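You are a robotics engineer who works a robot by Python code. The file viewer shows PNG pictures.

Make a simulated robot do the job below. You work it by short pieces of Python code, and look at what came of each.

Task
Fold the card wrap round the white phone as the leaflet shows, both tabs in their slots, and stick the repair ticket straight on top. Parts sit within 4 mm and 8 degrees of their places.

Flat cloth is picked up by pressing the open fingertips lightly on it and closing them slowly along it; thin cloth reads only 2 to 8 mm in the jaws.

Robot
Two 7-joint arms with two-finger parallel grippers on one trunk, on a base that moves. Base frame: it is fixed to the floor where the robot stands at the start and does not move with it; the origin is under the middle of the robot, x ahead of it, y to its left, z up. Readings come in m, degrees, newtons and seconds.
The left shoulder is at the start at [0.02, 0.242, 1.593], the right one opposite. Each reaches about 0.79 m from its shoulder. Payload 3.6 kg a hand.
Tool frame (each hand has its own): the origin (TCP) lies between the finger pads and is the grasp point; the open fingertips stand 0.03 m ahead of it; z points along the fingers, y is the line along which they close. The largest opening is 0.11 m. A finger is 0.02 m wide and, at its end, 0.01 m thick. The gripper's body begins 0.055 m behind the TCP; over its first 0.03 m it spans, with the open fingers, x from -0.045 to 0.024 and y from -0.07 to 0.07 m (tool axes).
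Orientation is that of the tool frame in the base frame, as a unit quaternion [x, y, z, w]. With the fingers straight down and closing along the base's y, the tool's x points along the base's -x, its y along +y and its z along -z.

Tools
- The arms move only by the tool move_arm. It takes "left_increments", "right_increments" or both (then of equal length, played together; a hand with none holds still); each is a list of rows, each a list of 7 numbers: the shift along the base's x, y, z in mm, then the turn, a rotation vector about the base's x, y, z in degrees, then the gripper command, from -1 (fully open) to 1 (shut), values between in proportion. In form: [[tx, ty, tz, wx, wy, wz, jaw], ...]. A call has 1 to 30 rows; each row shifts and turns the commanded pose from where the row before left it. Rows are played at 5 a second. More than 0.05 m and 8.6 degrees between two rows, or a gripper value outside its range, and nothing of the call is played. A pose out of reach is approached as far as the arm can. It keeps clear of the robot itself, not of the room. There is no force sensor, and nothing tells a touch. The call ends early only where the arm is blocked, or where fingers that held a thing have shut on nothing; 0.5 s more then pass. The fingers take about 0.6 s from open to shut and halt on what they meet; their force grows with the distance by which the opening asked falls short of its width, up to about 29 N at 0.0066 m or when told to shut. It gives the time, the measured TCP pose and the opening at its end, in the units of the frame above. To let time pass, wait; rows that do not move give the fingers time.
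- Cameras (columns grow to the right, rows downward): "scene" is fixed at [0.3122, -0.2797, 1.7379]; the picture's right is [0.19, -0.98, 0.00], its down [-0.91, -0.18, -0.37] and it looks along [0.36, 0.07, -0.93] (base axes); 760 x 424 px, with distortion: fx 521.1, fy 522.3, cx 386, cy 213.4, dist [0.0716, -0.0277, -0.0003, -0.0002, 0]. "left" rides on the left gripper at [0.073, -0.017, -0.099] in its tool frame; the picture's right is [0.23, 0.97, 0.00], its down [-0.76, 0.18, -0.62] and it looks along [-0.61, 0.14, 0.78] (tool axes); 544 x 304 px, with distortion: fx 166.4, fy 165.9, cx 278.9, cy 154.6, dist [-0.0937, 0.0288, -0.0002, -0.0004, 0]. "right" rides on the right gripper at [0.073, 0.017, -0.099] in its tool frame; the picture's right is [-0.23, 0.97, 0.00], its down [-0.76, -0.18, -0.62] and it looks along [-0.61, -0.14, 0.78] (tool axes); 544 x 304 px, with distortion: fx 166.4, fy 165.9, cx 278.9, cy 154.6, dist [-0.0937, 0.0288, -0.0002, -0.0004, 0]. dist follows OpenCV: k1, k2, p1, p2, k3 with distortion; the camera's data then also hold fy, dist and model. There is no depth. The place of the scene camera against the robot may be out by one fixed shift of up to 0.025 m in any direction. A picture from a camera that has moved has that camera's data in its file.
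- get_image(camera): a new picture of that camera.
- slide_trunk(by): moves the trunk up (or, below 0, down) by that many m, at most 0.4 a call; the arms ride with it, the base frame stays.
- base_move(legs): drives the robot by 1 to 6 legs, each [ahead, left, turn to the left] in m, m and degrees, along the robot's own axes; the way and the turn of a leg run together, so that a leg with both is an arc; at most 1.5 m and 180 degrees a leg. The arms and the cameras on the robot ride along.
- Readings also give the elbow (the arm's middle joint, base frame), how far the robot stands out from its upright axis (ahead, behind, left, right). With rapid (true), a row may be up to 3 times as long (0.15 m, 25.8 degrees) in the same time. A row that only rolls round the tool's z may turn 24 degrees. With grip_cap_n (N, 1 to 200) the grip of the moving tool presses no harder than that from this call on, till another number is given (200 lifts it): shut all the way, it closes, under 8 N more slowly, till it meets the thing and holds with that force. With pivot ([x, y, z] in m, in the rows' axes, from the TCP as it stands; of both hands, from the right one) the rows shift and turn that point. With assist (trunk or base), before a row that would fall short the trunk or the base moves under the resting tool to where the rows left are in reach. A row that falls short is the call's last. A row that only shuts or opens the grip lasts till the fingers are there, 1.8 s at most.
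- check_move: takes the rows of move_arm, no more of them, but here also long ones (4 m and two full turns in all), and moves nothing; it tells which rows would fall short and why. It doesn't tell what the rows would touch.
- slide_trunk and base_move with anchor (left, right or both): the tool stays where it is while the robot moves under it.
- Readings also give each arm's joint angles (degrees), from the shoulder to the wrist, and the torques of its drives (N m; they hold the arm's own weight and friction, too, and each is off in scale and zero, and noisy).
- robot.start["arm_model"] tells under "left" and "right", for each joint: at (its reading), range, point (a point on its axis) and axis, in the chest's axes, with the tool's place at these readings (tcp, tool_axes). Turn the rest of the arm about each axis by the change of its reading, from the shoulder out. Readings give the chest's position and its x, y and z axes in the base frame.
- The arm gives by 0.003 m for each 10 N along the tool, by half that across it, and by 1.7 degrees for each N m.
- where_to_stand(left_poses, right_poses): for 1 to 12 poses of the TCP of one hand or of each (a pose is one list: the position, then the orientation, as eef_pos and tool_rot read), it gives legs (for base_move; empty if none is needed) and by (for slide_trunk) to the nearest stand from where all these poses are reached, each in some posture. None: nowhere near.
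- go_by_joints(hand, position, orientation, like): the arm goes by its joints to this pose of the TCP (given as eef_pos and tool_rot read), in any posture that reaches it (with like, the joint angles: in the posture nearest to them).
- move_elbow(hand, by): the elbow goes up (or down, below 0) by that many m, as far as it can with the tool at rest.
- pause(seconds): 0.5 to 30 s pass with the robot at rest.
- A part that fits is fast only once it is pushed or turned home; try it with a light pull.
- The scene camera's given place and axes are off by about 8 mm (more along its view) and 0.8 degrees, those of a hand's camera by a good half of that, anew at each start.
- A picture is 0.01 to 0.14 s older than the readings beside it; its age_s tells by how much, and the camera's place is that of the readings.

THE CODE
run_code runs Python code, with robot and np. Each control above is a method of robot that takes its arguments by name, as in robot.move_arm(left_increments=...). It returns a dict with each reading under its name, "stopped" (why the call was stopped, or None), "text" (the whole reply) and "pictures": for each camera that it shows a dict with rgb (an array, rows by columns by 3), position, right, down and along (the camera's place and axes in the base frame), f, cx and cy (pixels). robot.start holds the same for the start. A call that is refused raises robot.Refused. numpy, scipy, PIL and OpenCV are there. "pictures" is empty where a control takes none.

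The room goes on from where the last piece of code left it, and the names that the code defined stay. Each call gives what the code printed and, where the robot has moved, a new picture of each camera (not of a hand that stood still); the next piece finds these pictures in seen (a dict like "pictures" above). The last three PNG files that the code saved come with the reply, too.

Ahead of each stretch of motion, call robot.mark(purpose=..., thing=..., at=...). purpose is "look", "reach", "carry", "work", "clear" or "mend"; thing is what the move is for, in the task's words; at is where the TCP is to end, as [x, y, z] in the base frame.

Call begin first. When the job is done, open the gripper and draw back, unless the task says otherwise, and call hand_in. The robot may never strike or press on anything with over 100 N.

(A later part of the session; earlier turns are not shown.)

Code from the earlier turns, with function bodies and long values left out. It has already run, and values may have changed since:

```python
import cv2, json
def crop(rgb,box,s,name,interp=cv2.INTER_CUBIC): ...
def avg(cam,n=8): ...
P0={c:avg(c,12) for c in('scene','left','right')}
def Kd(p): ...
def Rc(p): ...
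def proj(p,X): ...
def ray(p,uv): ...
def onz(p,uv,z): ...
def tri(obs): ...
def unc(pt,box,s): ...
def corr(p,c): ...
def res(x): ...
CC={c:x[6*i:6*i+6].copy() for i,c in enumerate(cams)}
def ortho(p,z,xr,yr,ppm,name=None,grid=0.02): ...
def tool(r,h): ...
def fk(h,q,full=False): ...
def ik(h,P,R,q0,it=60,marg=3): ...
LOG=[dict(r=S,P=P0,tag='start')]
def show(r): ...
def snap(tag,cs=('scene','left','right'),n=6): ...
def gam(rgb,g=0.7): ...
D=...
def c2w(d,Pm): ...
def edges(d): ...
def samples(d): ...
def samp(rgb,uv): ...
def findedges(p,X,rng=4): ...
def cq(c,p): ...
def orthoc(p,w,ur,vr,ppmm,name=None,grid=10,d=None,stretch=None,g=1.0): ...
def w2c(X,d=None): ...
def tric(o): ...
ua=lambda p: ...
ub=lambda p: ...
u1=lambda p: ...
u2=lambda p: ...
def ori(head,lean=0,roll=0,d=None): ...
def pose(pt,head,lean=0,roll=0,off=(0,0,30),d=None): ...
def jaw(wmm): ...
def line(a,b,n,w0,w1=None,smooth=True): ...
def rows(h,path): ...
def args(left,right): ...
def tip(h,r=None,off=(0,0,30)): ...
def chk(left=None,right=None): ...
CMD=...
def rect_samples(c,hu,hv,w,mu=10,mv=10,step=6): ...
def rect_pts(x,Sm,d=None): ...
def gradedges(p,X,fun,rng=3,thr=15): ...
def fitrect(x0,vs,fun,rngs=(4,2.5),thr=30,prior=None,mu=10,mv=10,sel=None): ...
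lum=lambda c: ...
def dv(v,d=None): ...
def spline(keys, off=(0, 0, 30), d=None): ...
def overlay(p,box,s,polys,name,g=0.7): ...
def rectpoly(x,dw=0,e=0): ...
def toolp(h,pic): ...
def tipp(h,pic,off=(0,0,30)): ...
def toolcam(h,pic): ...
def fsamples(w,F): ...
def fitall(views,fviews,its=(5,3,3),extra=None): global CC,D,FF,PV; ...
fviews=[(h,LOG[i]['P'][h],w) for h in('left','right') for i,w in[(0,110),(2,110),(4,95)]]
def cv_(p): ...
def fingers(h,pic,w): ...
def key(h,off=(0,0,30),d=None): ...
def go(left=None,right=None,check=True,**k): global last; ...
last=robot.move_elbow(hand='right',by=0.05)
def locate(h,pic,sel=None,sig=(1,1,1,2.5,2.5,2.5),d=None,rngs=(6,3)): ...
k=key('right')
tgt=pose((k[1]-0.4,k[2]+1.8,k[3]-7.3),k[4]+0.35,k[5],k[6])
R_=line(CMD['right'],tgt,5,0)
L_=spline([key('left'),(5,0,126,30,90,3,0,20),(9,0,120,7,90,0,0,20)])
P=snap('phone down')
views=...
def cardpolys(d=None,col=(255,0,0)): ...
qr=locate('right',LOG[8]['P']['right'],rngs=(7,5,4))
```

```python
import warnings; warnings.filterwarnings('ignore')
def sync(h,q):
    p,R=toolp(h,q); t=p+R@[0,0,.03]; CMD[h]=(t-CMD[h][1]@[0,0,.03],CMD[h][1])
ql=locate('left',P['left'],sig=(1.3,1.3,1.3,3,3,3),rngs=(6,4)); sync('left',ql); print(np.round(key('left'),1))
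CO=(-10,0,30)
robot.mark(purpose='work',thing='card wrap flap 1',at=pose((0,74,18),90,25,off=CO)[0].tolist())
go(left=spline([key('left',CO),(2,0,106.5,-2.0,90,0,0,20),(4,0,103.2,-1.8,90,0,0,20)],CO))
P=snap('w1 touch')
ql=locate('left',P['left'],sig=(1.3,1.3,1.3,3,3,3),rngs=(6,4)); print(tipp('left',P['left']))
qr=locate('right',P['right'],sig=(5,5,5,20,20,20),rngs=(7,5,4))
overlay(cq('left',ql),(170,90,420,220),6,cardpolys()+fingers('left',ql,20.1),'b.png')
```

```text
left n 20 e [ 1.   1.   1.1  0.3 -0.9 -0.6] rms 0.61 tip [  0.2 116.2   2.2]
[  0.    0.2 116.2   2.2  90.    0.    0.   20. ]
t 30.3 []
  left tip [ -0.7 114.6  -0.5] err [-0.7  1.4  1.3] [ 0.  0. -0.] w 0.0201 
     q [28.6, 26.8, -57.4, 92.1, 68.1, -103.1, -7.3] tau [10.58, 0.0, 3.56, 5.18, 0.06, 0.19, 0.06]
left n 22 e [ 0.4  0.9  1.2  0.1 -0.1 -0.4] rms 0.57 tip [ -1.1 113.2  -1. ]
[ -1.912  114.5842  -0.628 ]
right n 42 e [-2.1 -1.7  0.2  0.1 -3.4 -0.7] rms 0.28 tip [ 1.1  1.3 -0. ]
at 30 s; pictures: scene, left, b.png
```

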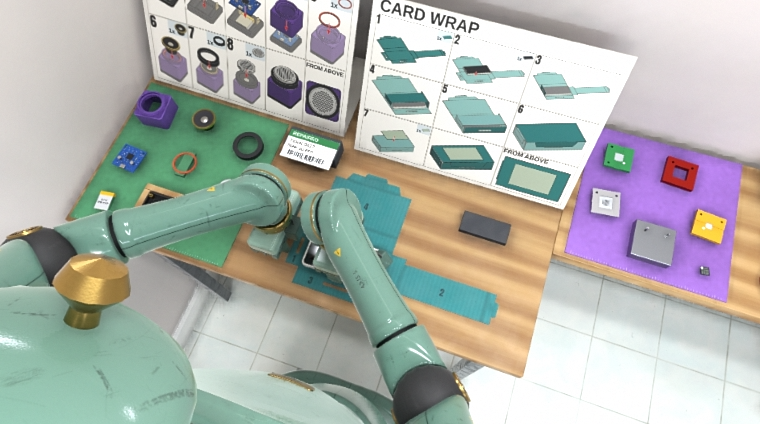

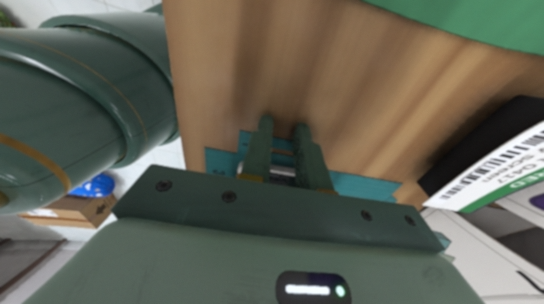

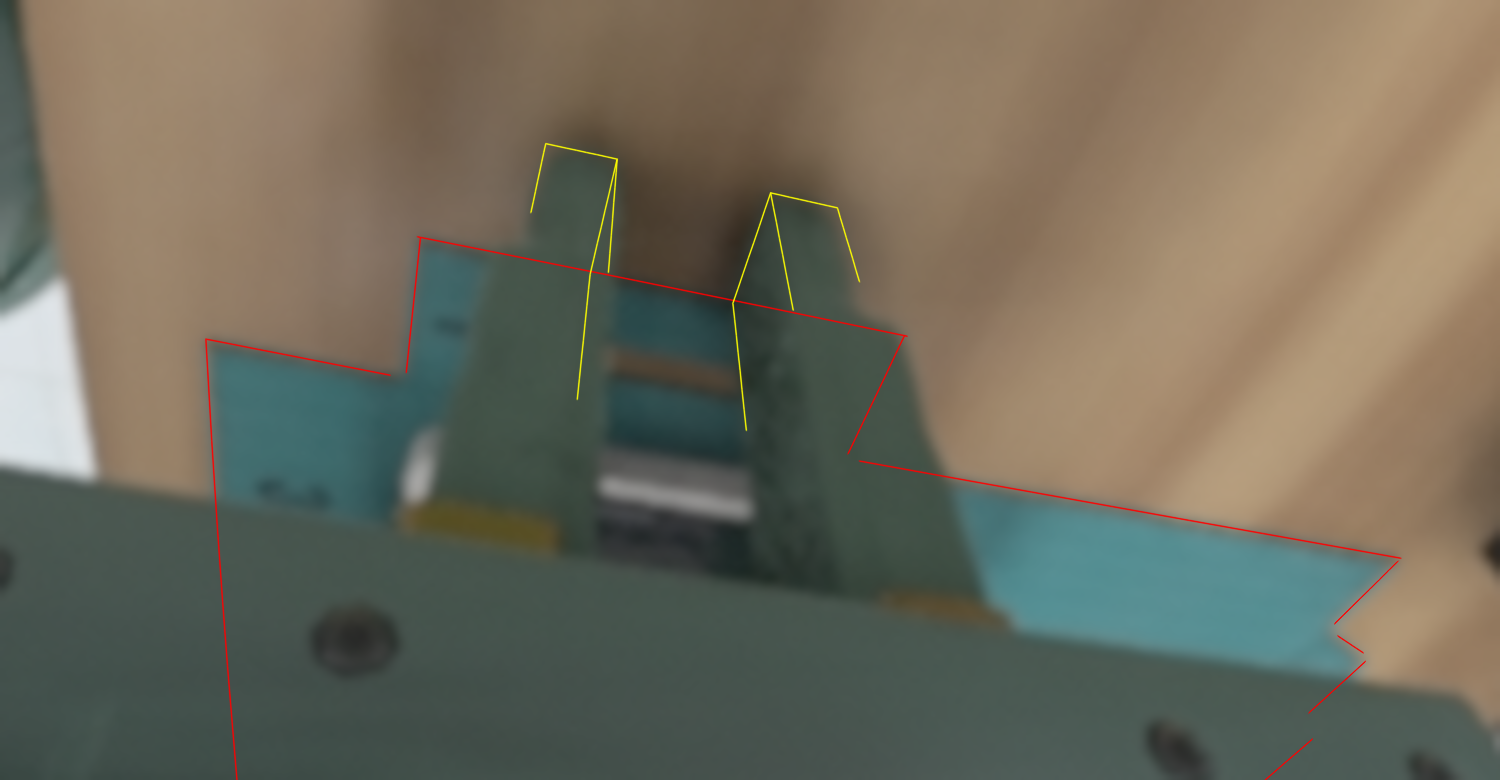

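```python
def arc1(th,b,lean): 
    t=np.radians(th); return pose((0,78.2+(26.3-b)*np.cos(t),-1.2+(26.3-b)*np.sin(t)),90,lean,off=CO)+(20,)
go(left=[arc1(-1,2.5,0),arc1(4,2.6,0),arc1(11,2.6,0.5),arc1(20,2.6,2),arc1(30,2.6,4)])
P=snap('w1 30')
ql=locate('left',P['left'],sel=lambda X:X[:,1]<79,sig=(1.3,1.3,1.3,3,3,3),rngs=(6,4)); print(tipp('left',P['left']))
qr=locate('right',P['right'],sig=(5,5,5,20,20,20),rngs=(7,5,4))
overlay(cq('left',ql),(170,90,420,220),6,cardpolys()+fingers('left',ql,20.1),'b.png')
```

```text
t 31.8 []
  left tip [ -1.2 111.2  13. ] err [-1.2  2.6  3.1] [-0.2  0.1 -0.1] w 0.0201 
     q [28.1, 28.7, -55.6, 94.9, 70.6, -101.0, -9.1] tau [10.38, 1.69, 4.04, 4.92, 0.09, 0.19, 0.0]
left n 31 e [ 0.2  0.1  1.2 -0.7 -0.4  0.3] rms 0.45 tip [ -0.3 109.2  12. ]
[ -0.6564 109.946   12.8855]
right n 41 e [-2.1 -1.6  0.2  0.1 -3.9 -0.7] rms 0.28 tip [1.1 1.4 0.1]
at 32 s; pictures: scene, left, b.png
```

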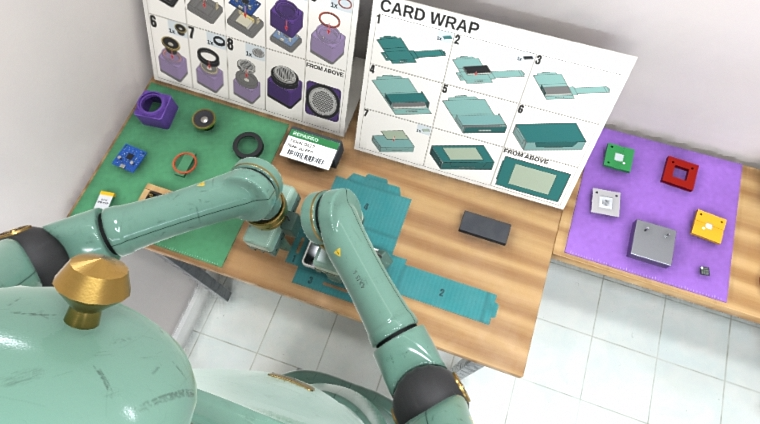

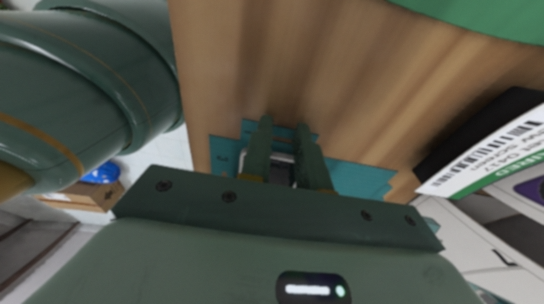

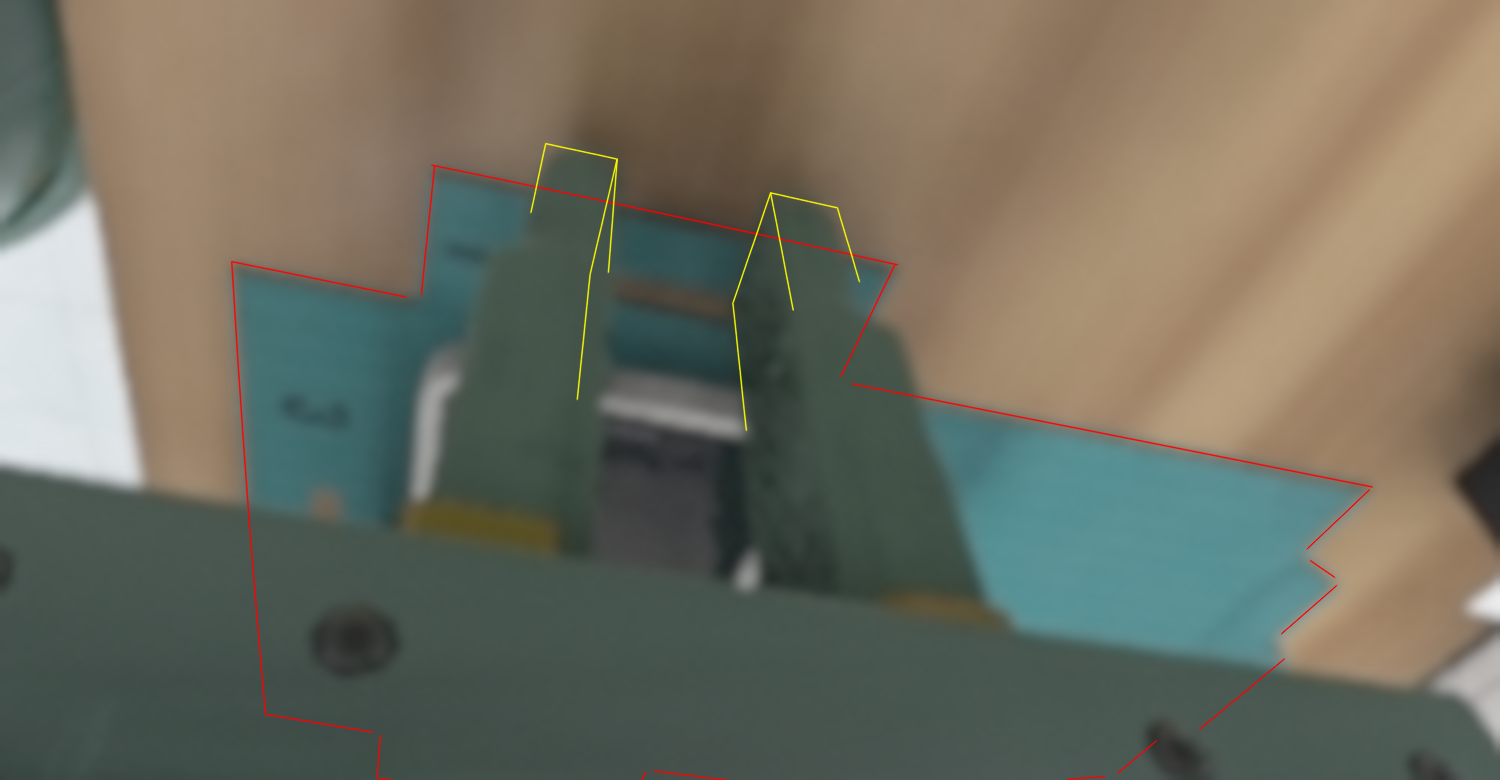

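```python
robot.mark(purpose='mend',thing='card wrap flap 1',at=pose((0,97,-1),90,0,off=CO)[0].tolist())
L_=spline([key('left',CO),(1,0.3,98.5,10,90,2,0,86),(3,0.6,97,6,90,0,0,86),(7,0.6,97,-3.8,90,0,0,86)],CO)
R_=line(CMD['right'],(CMD['right'][0]+dv([0,0,-1.2]),CMD['right'][1]),7,0)
go(L_,R_)
P=snap('w1 straddle')
ql=locate('left',P['left'],sig=(1.3,1.3,1.3,3,3,3),rngs=(6,4)); print(tipp('left',P['left']))
qr=locate('right',P['right'],sig=(5,5,5,20,20,20),rngs=(7,5,4))
overlay(cq('left',ql),(170,90,420,220),6,cardpolys()+fingers('left',ql,last['left_grip_width']*1000),'b.png')
```

```text
t 33.3 []
  left tip [ -0.7 108.7   0.2] err [-1.3  1.8  4. ] [-0.2  0.  -0. ] w 0.0859 
     q [28.9, 25.9, -57.8, 91.5, 67.8, -103.0, -6.9] tau [8.87, 2.11, 3.58, 4.01, -0.29, -0.17, -0.06]
  right tip [-0.   2.3  2.1] err [-0.1 -0.4  2.5] [-0.2  0.  -0.5] w 0.0703 
     q [26.0, -9.3, -47.8, 67.9, 155.3, 109.8, 101.9] tau [9.6, -6.4, 1.13, 4.42, 0.03, 0.02, -0.04]
left n 11 e [ 0.3  0.9  0.7 -0.2 -0.1  1.2] rms 0.69 tip [ -1.  107.4  -0.6]
[ -1.4571 108.4678  -0.6635]
right n 41 e [-2.7 -1.4  0.2 -0.  -5.8 -0.4] rms 0.3 tip [1.1 1.4 0.1]
at 33 s; pictures: scene, left, b.png
```

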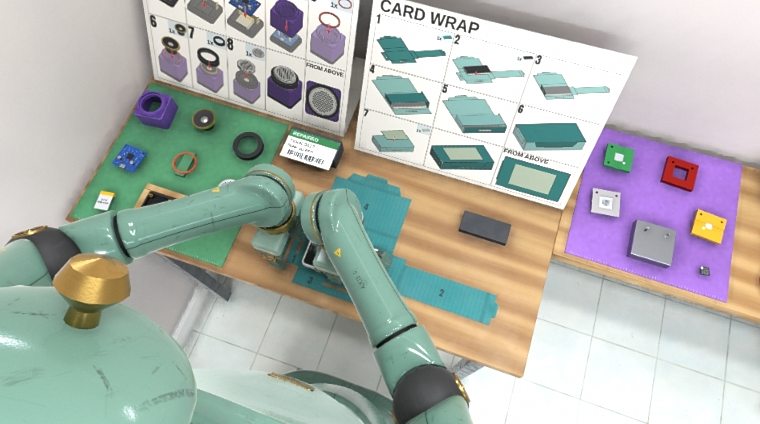

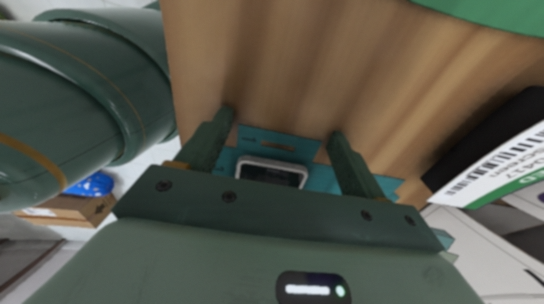

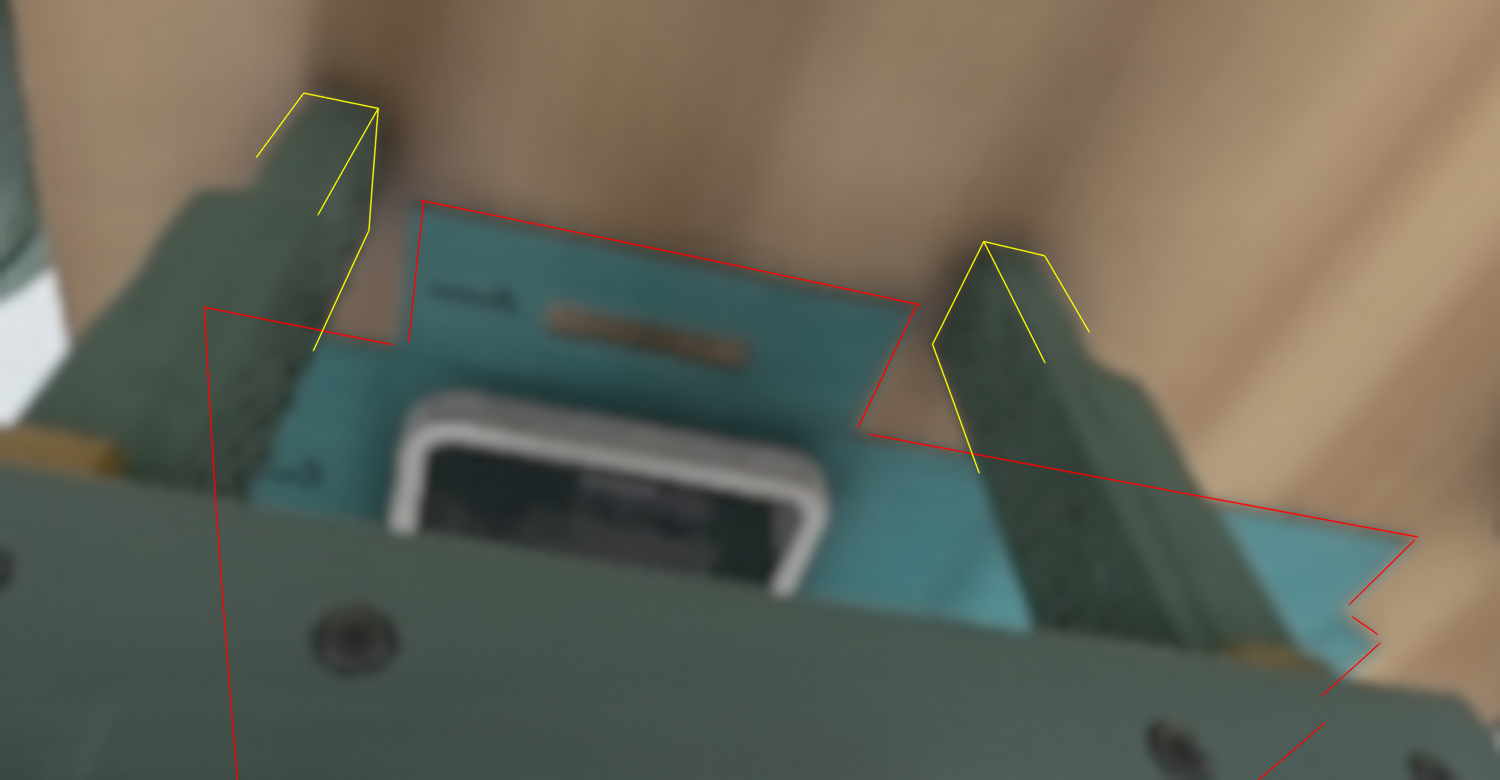

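```python
def findedges(p,X,rng=4):
    uv=proj(p,X); out=[]; H,W=p['rgb'].shape[:2]
    for i,(a,b,c) in enumerate(uv):
        if not(4<a[0]<W-4 and 4<a[1]<H-4): continue
        t=(b-a)/np.linalg.norm(b-a); n=np.array([-t[1],t[0]]); n*=np.sign(n@(c-a))
        ss=np.arange(-rng-3,rng+3.01,.25); col=samp(p['rgb'],a+ss[:,None]*n)
        f=col[:,0]-0.5*(col[:,2]+col[:,1]); g=f[8:]-f[:-8]; k=np.argmax(g[8:-8])+12
        ci,co=col[k-11],col[k+11]
        if not(ci[2]>1.45*ci[0] and ci[2]>ci[1]*0.93 and co[0]>1.35*co[2]): continue
        f=(col[:,0]-0.35*(col[:,2]+col[:,1]))[k-11:k+12]; m=(f[0]+f[-1])/2; j=np.argmax(f>m)
        if j==0: continue
        s0=ss[k-11+j-1]+.25*(m-f[j-1])/(f[j]-f[j-1]); out.append((i,*(a+s0*n),*n))
    return np.array(out)
ql=locate('left',P['left'],sig=(1.3,1.3,1.3,3,3,3),rngs=(4,2))
for i in(-2,-3,-4): locate('left',LOG[i]['P']['left'],sig=(1.3,1.3,1.3,3,3,3),rngs=(4,2))
robot.mark(purpose='work',thing='card wrap flap 1',at=pose((0,66,18),90,20,off=CO)[0].tolist())
go(left=[CMD['left']+(73.3,)])
P=snap('w1 pinch',('left',))
ql=locate('left',P['left'],sig=(1.3,1.3,1.3,3,3,3),rngs=(4,2))
overlay(cq('left',ql),(170,90,420,220),6,cardpolys()+fingers('left',ql,last['left_grip_width']*1000),'b.png')
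```

```text
left n 35 e [ 1.   0.1  2.   1.4 -1.9  0.8] rms 0.58 tip [  0.2 107.3  -2. ]
left n 48 e [ 0.8 -0.6  0.7 -0.4  1.9 -0.8] rms 0.41 tip [ -0.2 110.1  11.9]
left n 37 e [ 1.3  0.6  0.5 -0.1  3.2  0.6] rms 0.45 tip [ -0.9 114.   -0.7]
left n 38 e [ 1.8  0.4  0.5  0.2  1.8 -1.2] rms 0.45 tip [  0.4 117.1   2.2]
t 34.1 []
  left tip [ -0.8 108.9   0.2] err [-1.3  2.   4. ] [-0.2  0.1 -0. ] w 0.0753 
     q [28.9, 26.0, -57.8, 91.5, 67.8, -102.9, -7.1] tau [9.41, 0.89, 3.32, 4.4, -0.06, 0.15, 0.01]
left n 32 e [ 1.2  0.5  1.4  0.2 -0.8  0.5] rms 0.47 tip [  0.1 107.7  -1.4]
at 34 s; pictures: scene, left, b.png
```

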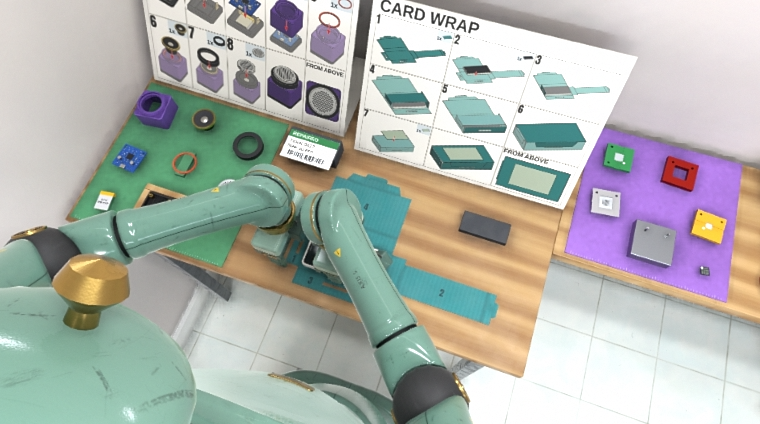

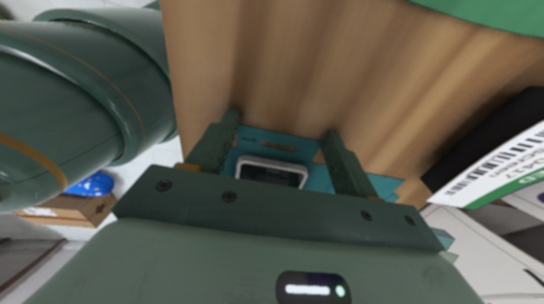

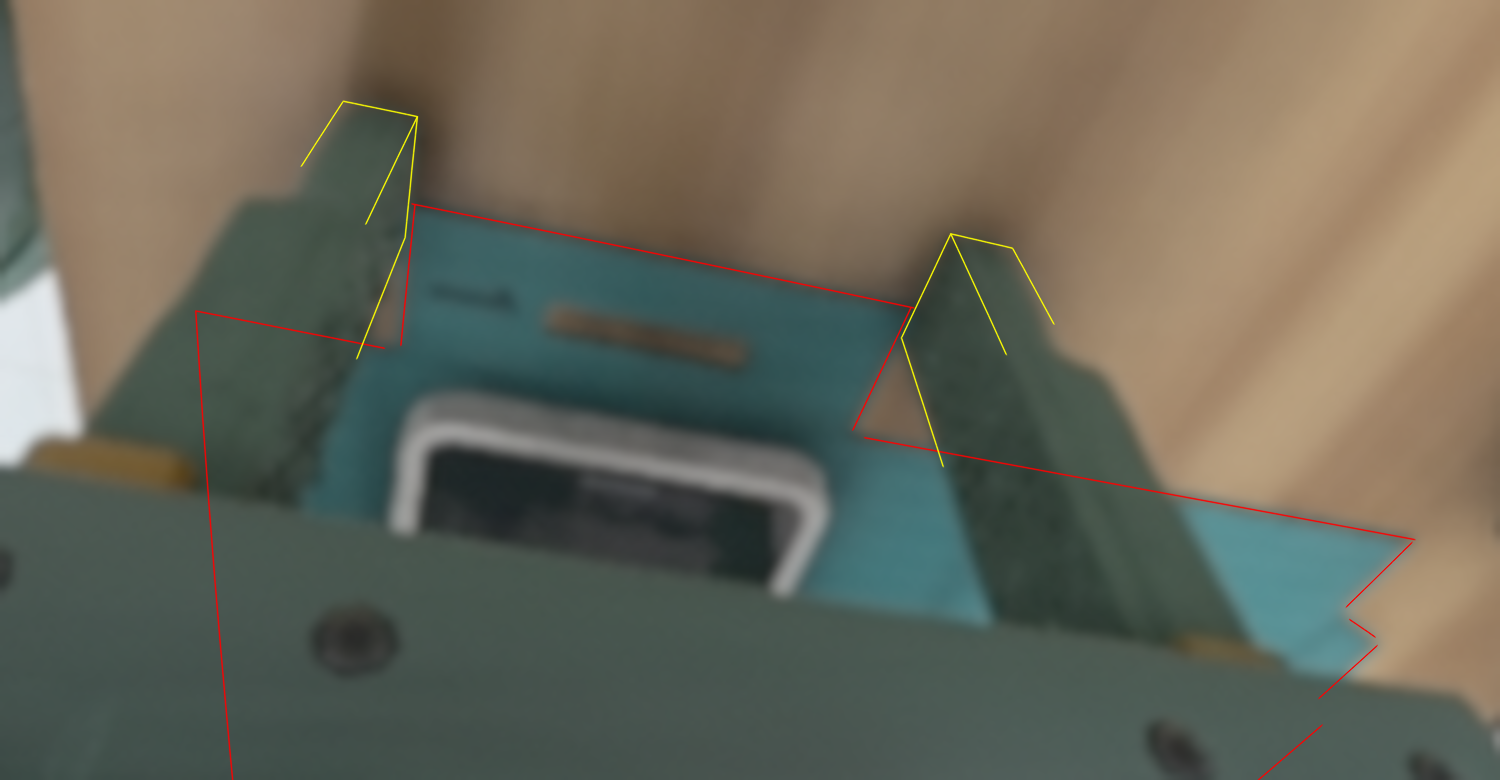

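```python
def arc1(th,lean,wd=73.3):
    t=np.radians(th); t2=max(t,np.radians(10)); a=6.8+6.9*(np.sin(t2)-.174); b=.7+6.9*(.985-np.cos(t2))
    return pose((0.6,78.2+26.3*np.cos(t)-1.0,-0.7+26.3*np.sin(t)-1.5),90,lean,off=(-10+a,0,30-b))+(wd,)
go(left=[arc1(2,0),arc1(9,0),arc1(19,0),arc1(31,1),arc1(45,3)])
P=snap('w1 45')
ql=locate('left',P['left'],sel=lambda X:X[:,1]<79,sig=(1.3,1.3,1.3,3,3,3),rngs=(4,2)); print(tipp('left',P['left']))
qr=locate('right',P['right'],sel=lambda X:X[:,1]<79,sig=(5,5,5,20,20,20),rngs=(4,2))
def wall1(th,col=(255,0,255),d=None):
    t=np.radians(th); f=lambda u,r:[u,78.2+r*np.cos(t),r*np.sin(t)]
    return [(c2w(d or D,[f(-37.7,0),f(-37.7,26.3),f(37.7,26.3),f(37.7,0)]),col),(c2w(d or D,[f(-16,9),f(-16,15),f(16,15),f(16,9),f(-16,9)]),col)]
overlay(cq('left',ql),(170,90,420,220),6,cardpolys()+wall1(45)+fingers('left',ql,last['left_grip_width']*1000),'b.png')
```

```text
t 35.5 []
  left tip [ 0.5 97.8 14.8] err [-0.2  2.7  1. ] [-0.3 -0.  -0.1] w 0.0728 
     q [29.2, 26.5, -56.8, 94.3, 70.5, -103.5, -6.3] tau [10.66, 0.4, 4.03, 4.91, 0.07, 0.03, 0.0]
left n 21 e [ 1.   0.5 -0.1 -0.2 -1.2  0.9] rms 0.34 tip [ 0.3 96.3 15.1]
[-0.9156 96.3646 14.6535]
right n 69 e [-3.2 -1.7 -0.   1.9 -7.9 -1.5] rms 0.71 tip [1.3 1.3 0.3]
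at 36 s; pictures: scene, left, b.png
```

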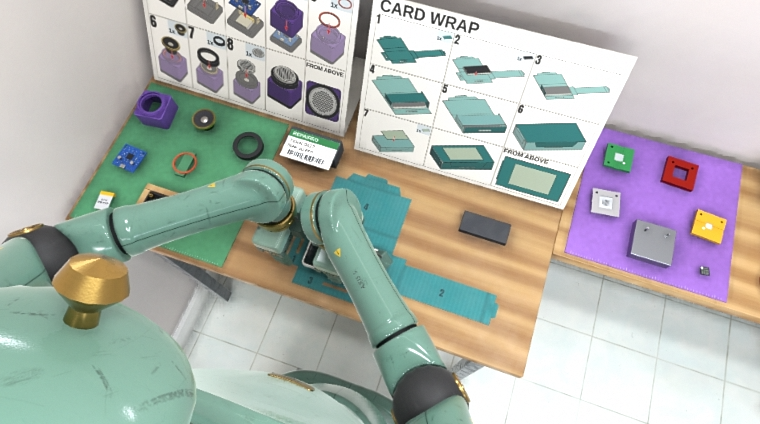

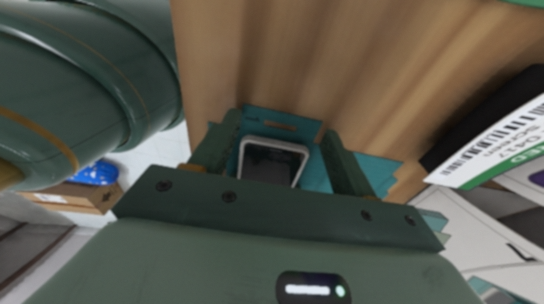

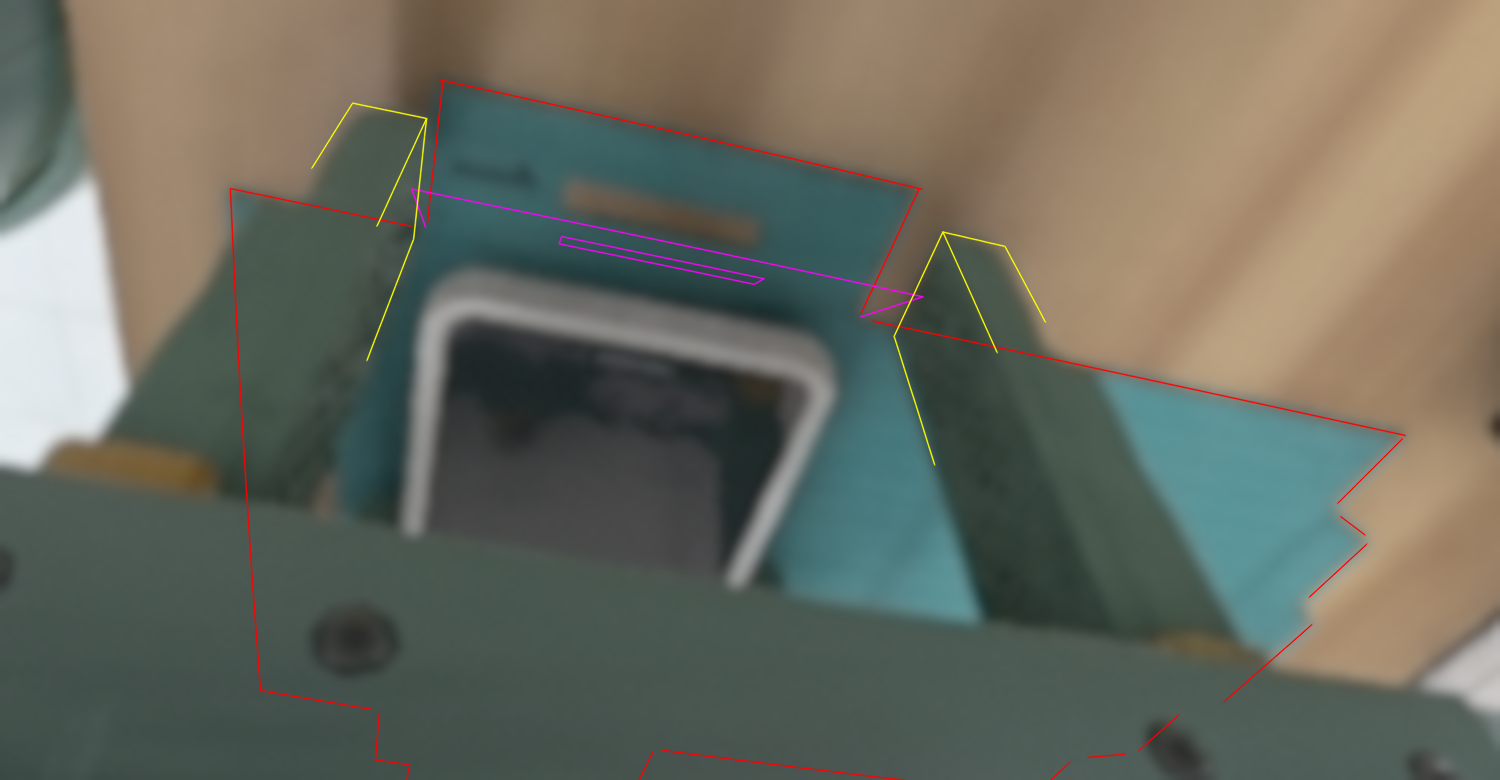

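```python
# right: commanded pose in card terms (was pressed 3 mm into contact)
k=key('right'); CMD['right']=pose((1.2,1.3,-3.0),k[4]-0.2,k[5],k[6]); print(np.round(key('right'),1))
robot.mark(purpose='clear',thing='white phone',at=pose((0,-225,12),-90)[0].tolist())
go(left=[CMD['left']+(86,)],right=[pose((1.2,1.3,-1.2),k[4]-0.2)+(80,)])
robot.mark(purpose='mend',thing='card wrap flap 1',at=pose((0,84,-1),90,0,off=CO)[0].tolist())
R_=spline([key('right'),(1,1.2,1.3,0.5,-89.7,0,0,80),(3,1,-3,22,-89.7,0,0,80),(8,0,-130,36,-90,0,0,80),(13,0,-225,12,-90,0,0,80)])
L_=[CMD['left']+(86,)]*4+spline([key('left',CO),(3,0.6,83,7,90,0,0,86),(8,0.6,83,-3.8,90,0,0,86)],CO)
go(L_,R_)
P=snap('w1 straddle2')
ql=locate('left',P['left'],sig=(1.3,1.3,1.3,3,3,3),rngs=(4,2)); print(tipp('left',P['left']))
qr=locate('right',P['right'],sig=(2,2,2,4,4,4),rngs=(4,2))
overlay(cq('left',ql),(170,70,420,200),6,cardpolys()+fingers('left',ql,last['left_grip_width']*1000),'b.png')
crop((P['right']['rgb']-20)*1.8,(195,15,345,135),9,'a.png',cv2.INTER_LANCZOS4)
```

```text
[  0.    1.2   1.3  -3.  -89.7   0.    0.    0. ]
t 36.2 []
  left tip [ 0.8 97.9 14.5] err [0.2 2.9 0.7] [-0.3 -0.  -0.1] w 0.0861 
     q [29.3, 26.4, -56.8, 94.2, 70.5, -103.4, -6.4] tau [10.36, 0.75, 3.94, 5.22, 0.0, 0.09, 0.03]
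  right tip [-0.6  1.6  1.9] err [-1.8  0.4  3.1] [-0.2  0.  -0.3] w 0.08 
     q [25.9, -9.1, -47.8, 68.3, 155.3, 110.0, 101.9] tau [9.68, -6.3, 1.08, 4.9, -0.07, 0.14, -0.08]
t 39.4 []
  left tip [-0.  95.6 -0.6] err [-0.6  2.7  3.2] [-0.2  0.1 -0. ] w 0.0863 
     q [29.5, 24.0, -58.6, 90.4, 67.3, -103.5, -5.9] tau [8.1, 0.46, 2.54, 4.1, 0.06, 0.18, 0.08]
  right tip [  -1.5 -224.7   15.2] err [-1.5  0.4  3.2] [-0.2  0.  -0. ] w 0.0805 
     q [8.7, 6.8, -16.5, 96.1, 145.0, 123.8, 63.9] tau [9.06, 0.93, 0.78, 5.71, -0.2, 0.14, -0.01]
left n 35 e [ 1.2  0.4  1.5  0.  -0.3  0.4] rms 0.4 tip [ 0.6 94.3 -1.7]
[-0.9172 95.3112 -0.8128]
right n 59 e [-1.2 -0.8 -0.4  1.1 -1.9  3.2] rms 0.41 tip [   0.2 -225.5   15.6]
at 39 s; pictures: scene, right, left, b.png, a.png
```

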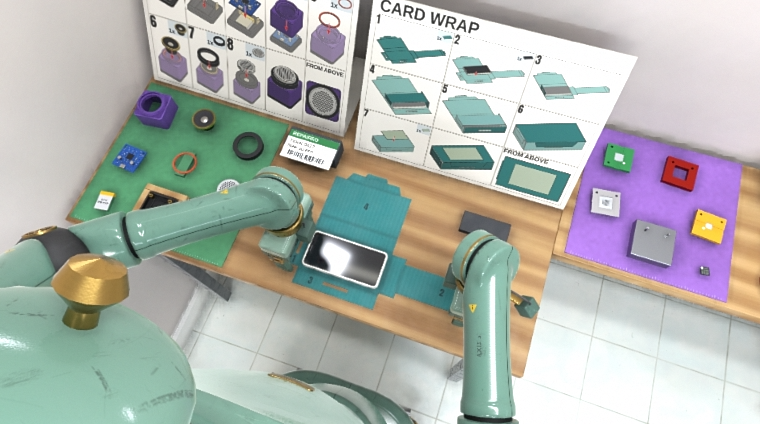

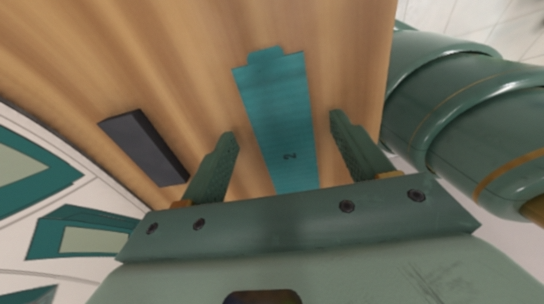

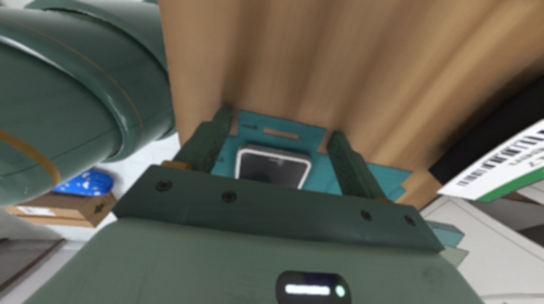

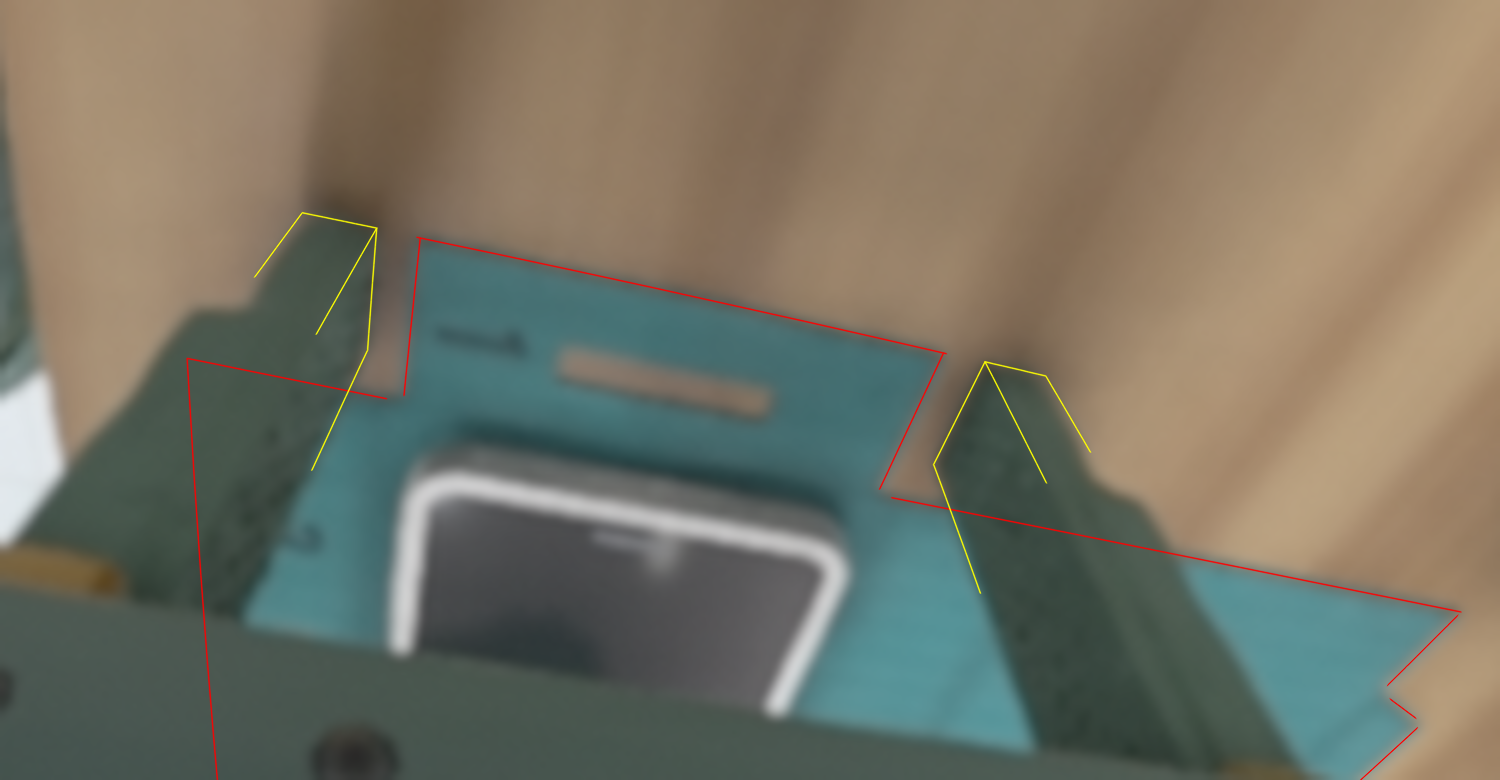

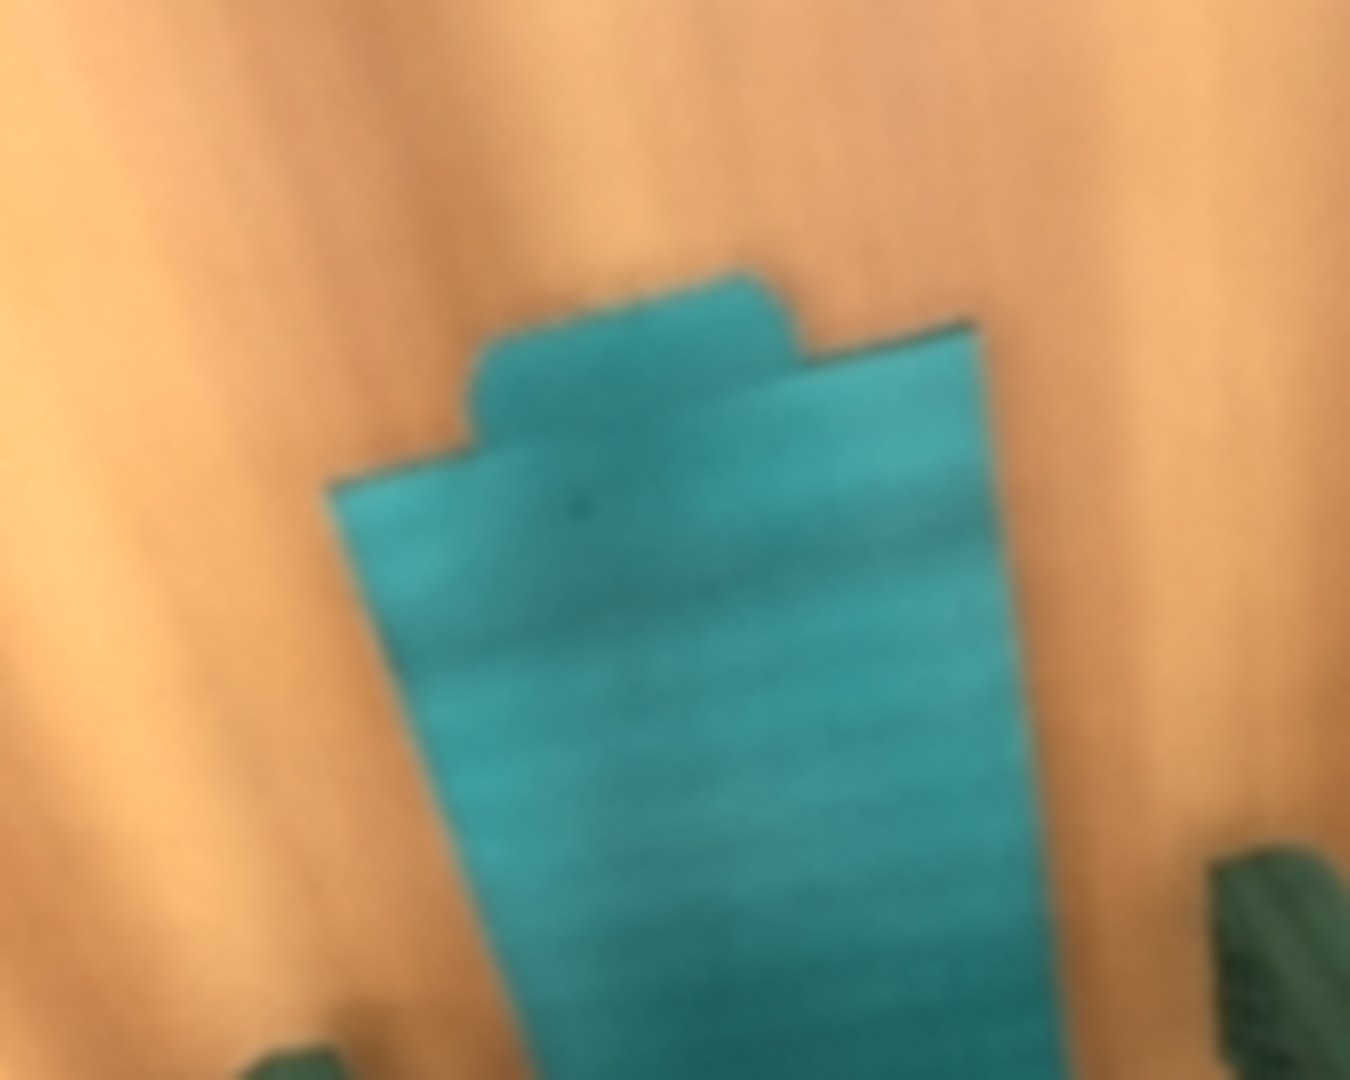

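```python
sync('right',qr)
robot.mark(purpose='work',thing='card wrap flap 1',at=pose((0,78,0),90,-45,off=(-16,0,29.3))[0].tolist())
go(left=[CMD['left']+(72.5,)])
def rot1(th,wd=72.5,dz=-2.4): return pose((0.6,76.9,dz),90,-th,off=(-16.1,0,29.25))+(wd,)
go(left=[rot1(2,dz=-2.8),rot1(7,dz=-2.5),rot1(14)])
P=snap('w1 14')
ql=locate('left',P['left'],sel=lambda X:X[:,1]<79,sig=(1.3,1.3,1.3,3,3,3),rngs=(4,2)); print(tipp('left',P['left']))
overlay(cq('left',ql),(170,70,420,200),6,cardpolys()+wall1(14)+fingers('left',ql,last['left_grip_width']*1000),'b.png')
```

```text
t 40.5 ['stopped in row 1 (left hand): the arm was blocked; the commanded pose is now the measured one']
  left tip [-0.4 95.9 -0.6] err [-1.   2.9  3.2] [-0.2  0.  -0. ] w 0.0756 
     q [29.5, 24.1, -58.6, 90.5, 67.3, -103.6, -5.8] tau [10.51, -0.06, 3.59, 4.5, -0.2, 0.18, 0.02]
Traceback (most recent call last):
  File "code37", line 4, in <module>
    go(left=[CMD['left']+(72.5,)])
    ~~^^^^^^^^^^^^^^^^^^^^^^^^^^^^
  File "code26", line 15, in go
    if odd: raise RuntimeError('ended early')
            ^^^^^^^^^^^^^^^^^^^^^^^^^^^^^^^^^
RuntimeError: ended early
at 40 s; pictures: scene, left
```

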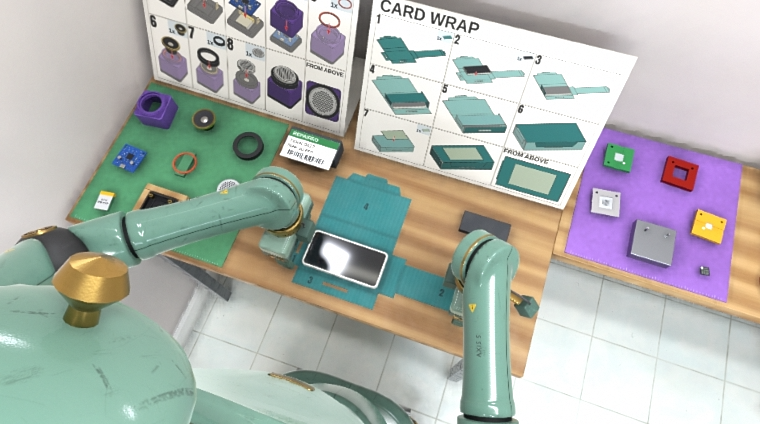

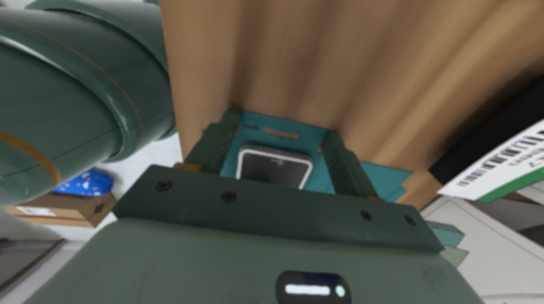

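```python
P=snap('w1 pinch2',('left',))
ql=locate('left',P['left'],sig=(1.3,1.3,1.3,3,3,3),rngs=(4,2))
CMD['left']=pose((0.6,94.5,-1.4),90)
def rot1(th,wd=72.5,dz=-1.3): return pose((0.6,78.2,dz),90,-th,off=(-16.3,0,29.3))+(wd,)
go(left=[rot1(2,dz=-0.8),rot1(7,dz=-1.1),rot1(14)])
P=snap('w1 14')
ql=locate('left',P['left'],sel=lambda X:X[:,1]<79,sig=(1.3,1.3,1.3,3,3,3),rngs=(4,2)); print(tipp('left',P['left']))
overlay(cq('left',ql),(170,70,420,200),6,cardpolys()+wall1(14)+fingers('left',ql,last['left_grip_width']*1000),'b.png')
```

```text
left n 30 e [ 0.2  0.7  0.7 -0.5  0.1  1.8] rms 0.37 tip [-0.9 94.7 -1. ]
t 41.7 []
  left tip [-0.4 95.1  4. ] err [-0.9  1.   2.1] [-0.1  0.2  0.1] w 0.0756 
     q [32.8, 16.7, -63.6, 85.0, 67.3, -120.4, 7.3] tau [10.64, -0.69, 3.76, 5.39, -0.15, -0.19, -0.04]
left n 17 e [ 0.5 -0.5  0.4 -1.1 -0.2  1.3] rms 0.37 tip [-0.4 95.   2.5]
[-0.917  94.4704  3.0396]
at 42 s; pictures: scene, left, b.png
```

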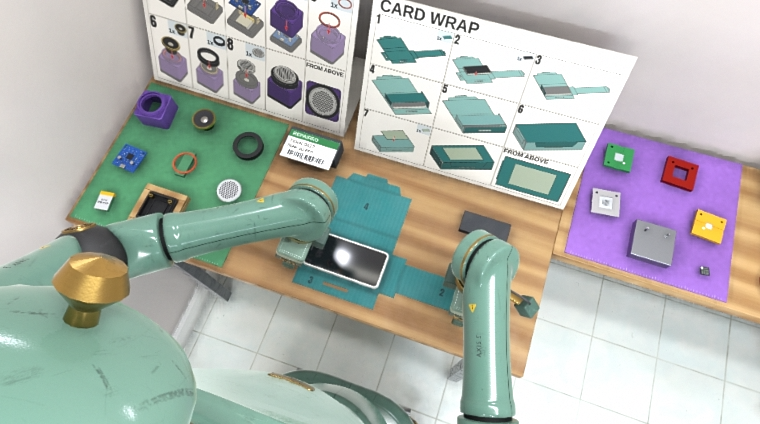

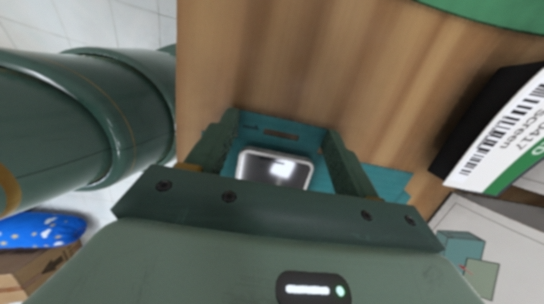

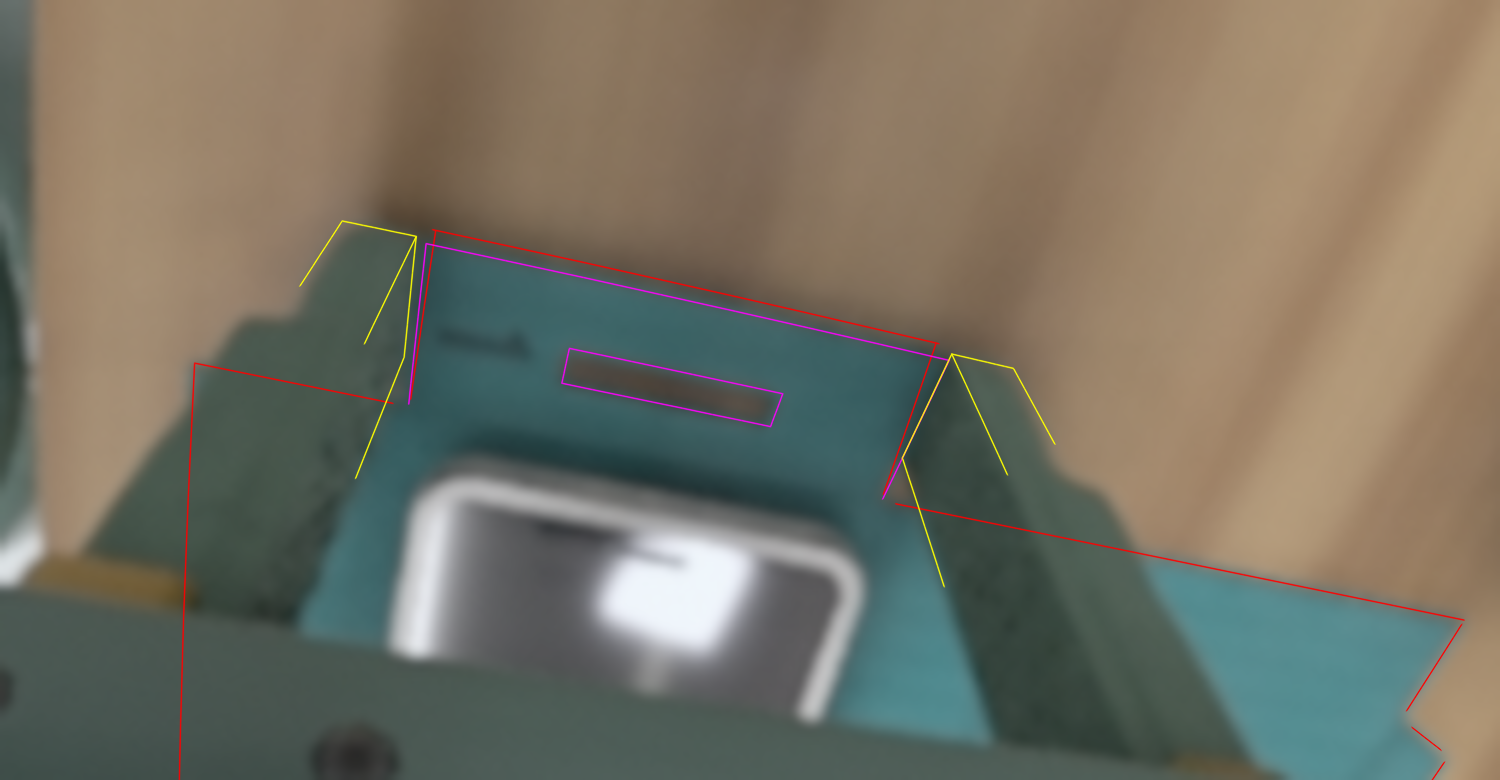

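```python
chk(left=[rot1(t) for t in np.arange(19,60,5)])
```

```text
left hand would fall short: row 9 (row 9: the arm would meet the robot's body; short by 0.002 m and 3.0 degrees; the last pose is in reach with the trunk moved by -0.1 m; with assist the robot looks for a place from which the rows are in reach)
at 42 s; pictures: scene
```

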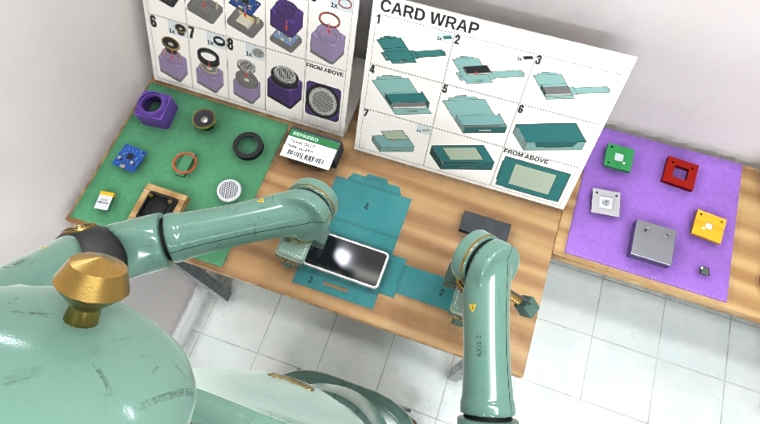

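```python
go(left=[rot1(t) for t in (18,24,31,38,44,48)])
P=snap('w1 48',('left','scene'))
ql=locate('left',P['left'],sel=lambda X:X[:,1]<79,sig=(1.3,1.3,1.3,3,3,3),rngs=(4,2)); print(tipp('left',P['left']))
overlay(cq('left',ql),(170,70,420,200),6,cardpolys()+wall1(48)+fingers('left',ql,last['left_grip_width']*1000),'a.png')
go(left=[rot1(48,84)])
P=snap('w1 48 open')
overlay(cq('left',dict(ql,rgb=P['left']['rgb'])),(170,70,420,200),6,wall1(48)+wall1(36,(0,255,0))+wall1(24,(0,128,255))+wall1(12,(255,128,0)),'b.png')
qr=locate('right',P['right'],sig=(2,2,2,4,4,4),rngs=(4,2))
```

```text
t 43.3 []
  left tip [-0.1 90.  11. ] err [-0.7  0.3  0.6] [0.1 0.1 0. ] w 0.0756 
     q [36.8, -6.9, -70.6, 50.1, 65.1, -147.5, 25.9] tau [10.77, -4.92, 2.23, 4.43, -0.26, -0.56, -0.01]
left n 18 e [-0.4 -1.3  1.2 -2.   1.6  0. ] rms 0.45 tip [-1.  91.6 10.4]
[-0.2391 89.9632 11.4144]
t 44.0 []
  left tip [ 0.2 89.9 10.6] err [-0.4  0.2  0.2] [0.1 0.1 0. ] w 0.0843 
     q [36.9, -6.9, -70.7, 49.9, 65.1, -147.2, 25.7] tau [11.7, -5.72, 2.06, 4.17, -0.34, -0.57, 0.0]
right n 59 e [-0.5  1.2  1.1 -0.1 -2.   3.3] rms 0.4 tip [   0.2 -223.2   15.2]
at 44 s; pictures: scene, left, a.png, b.png
```

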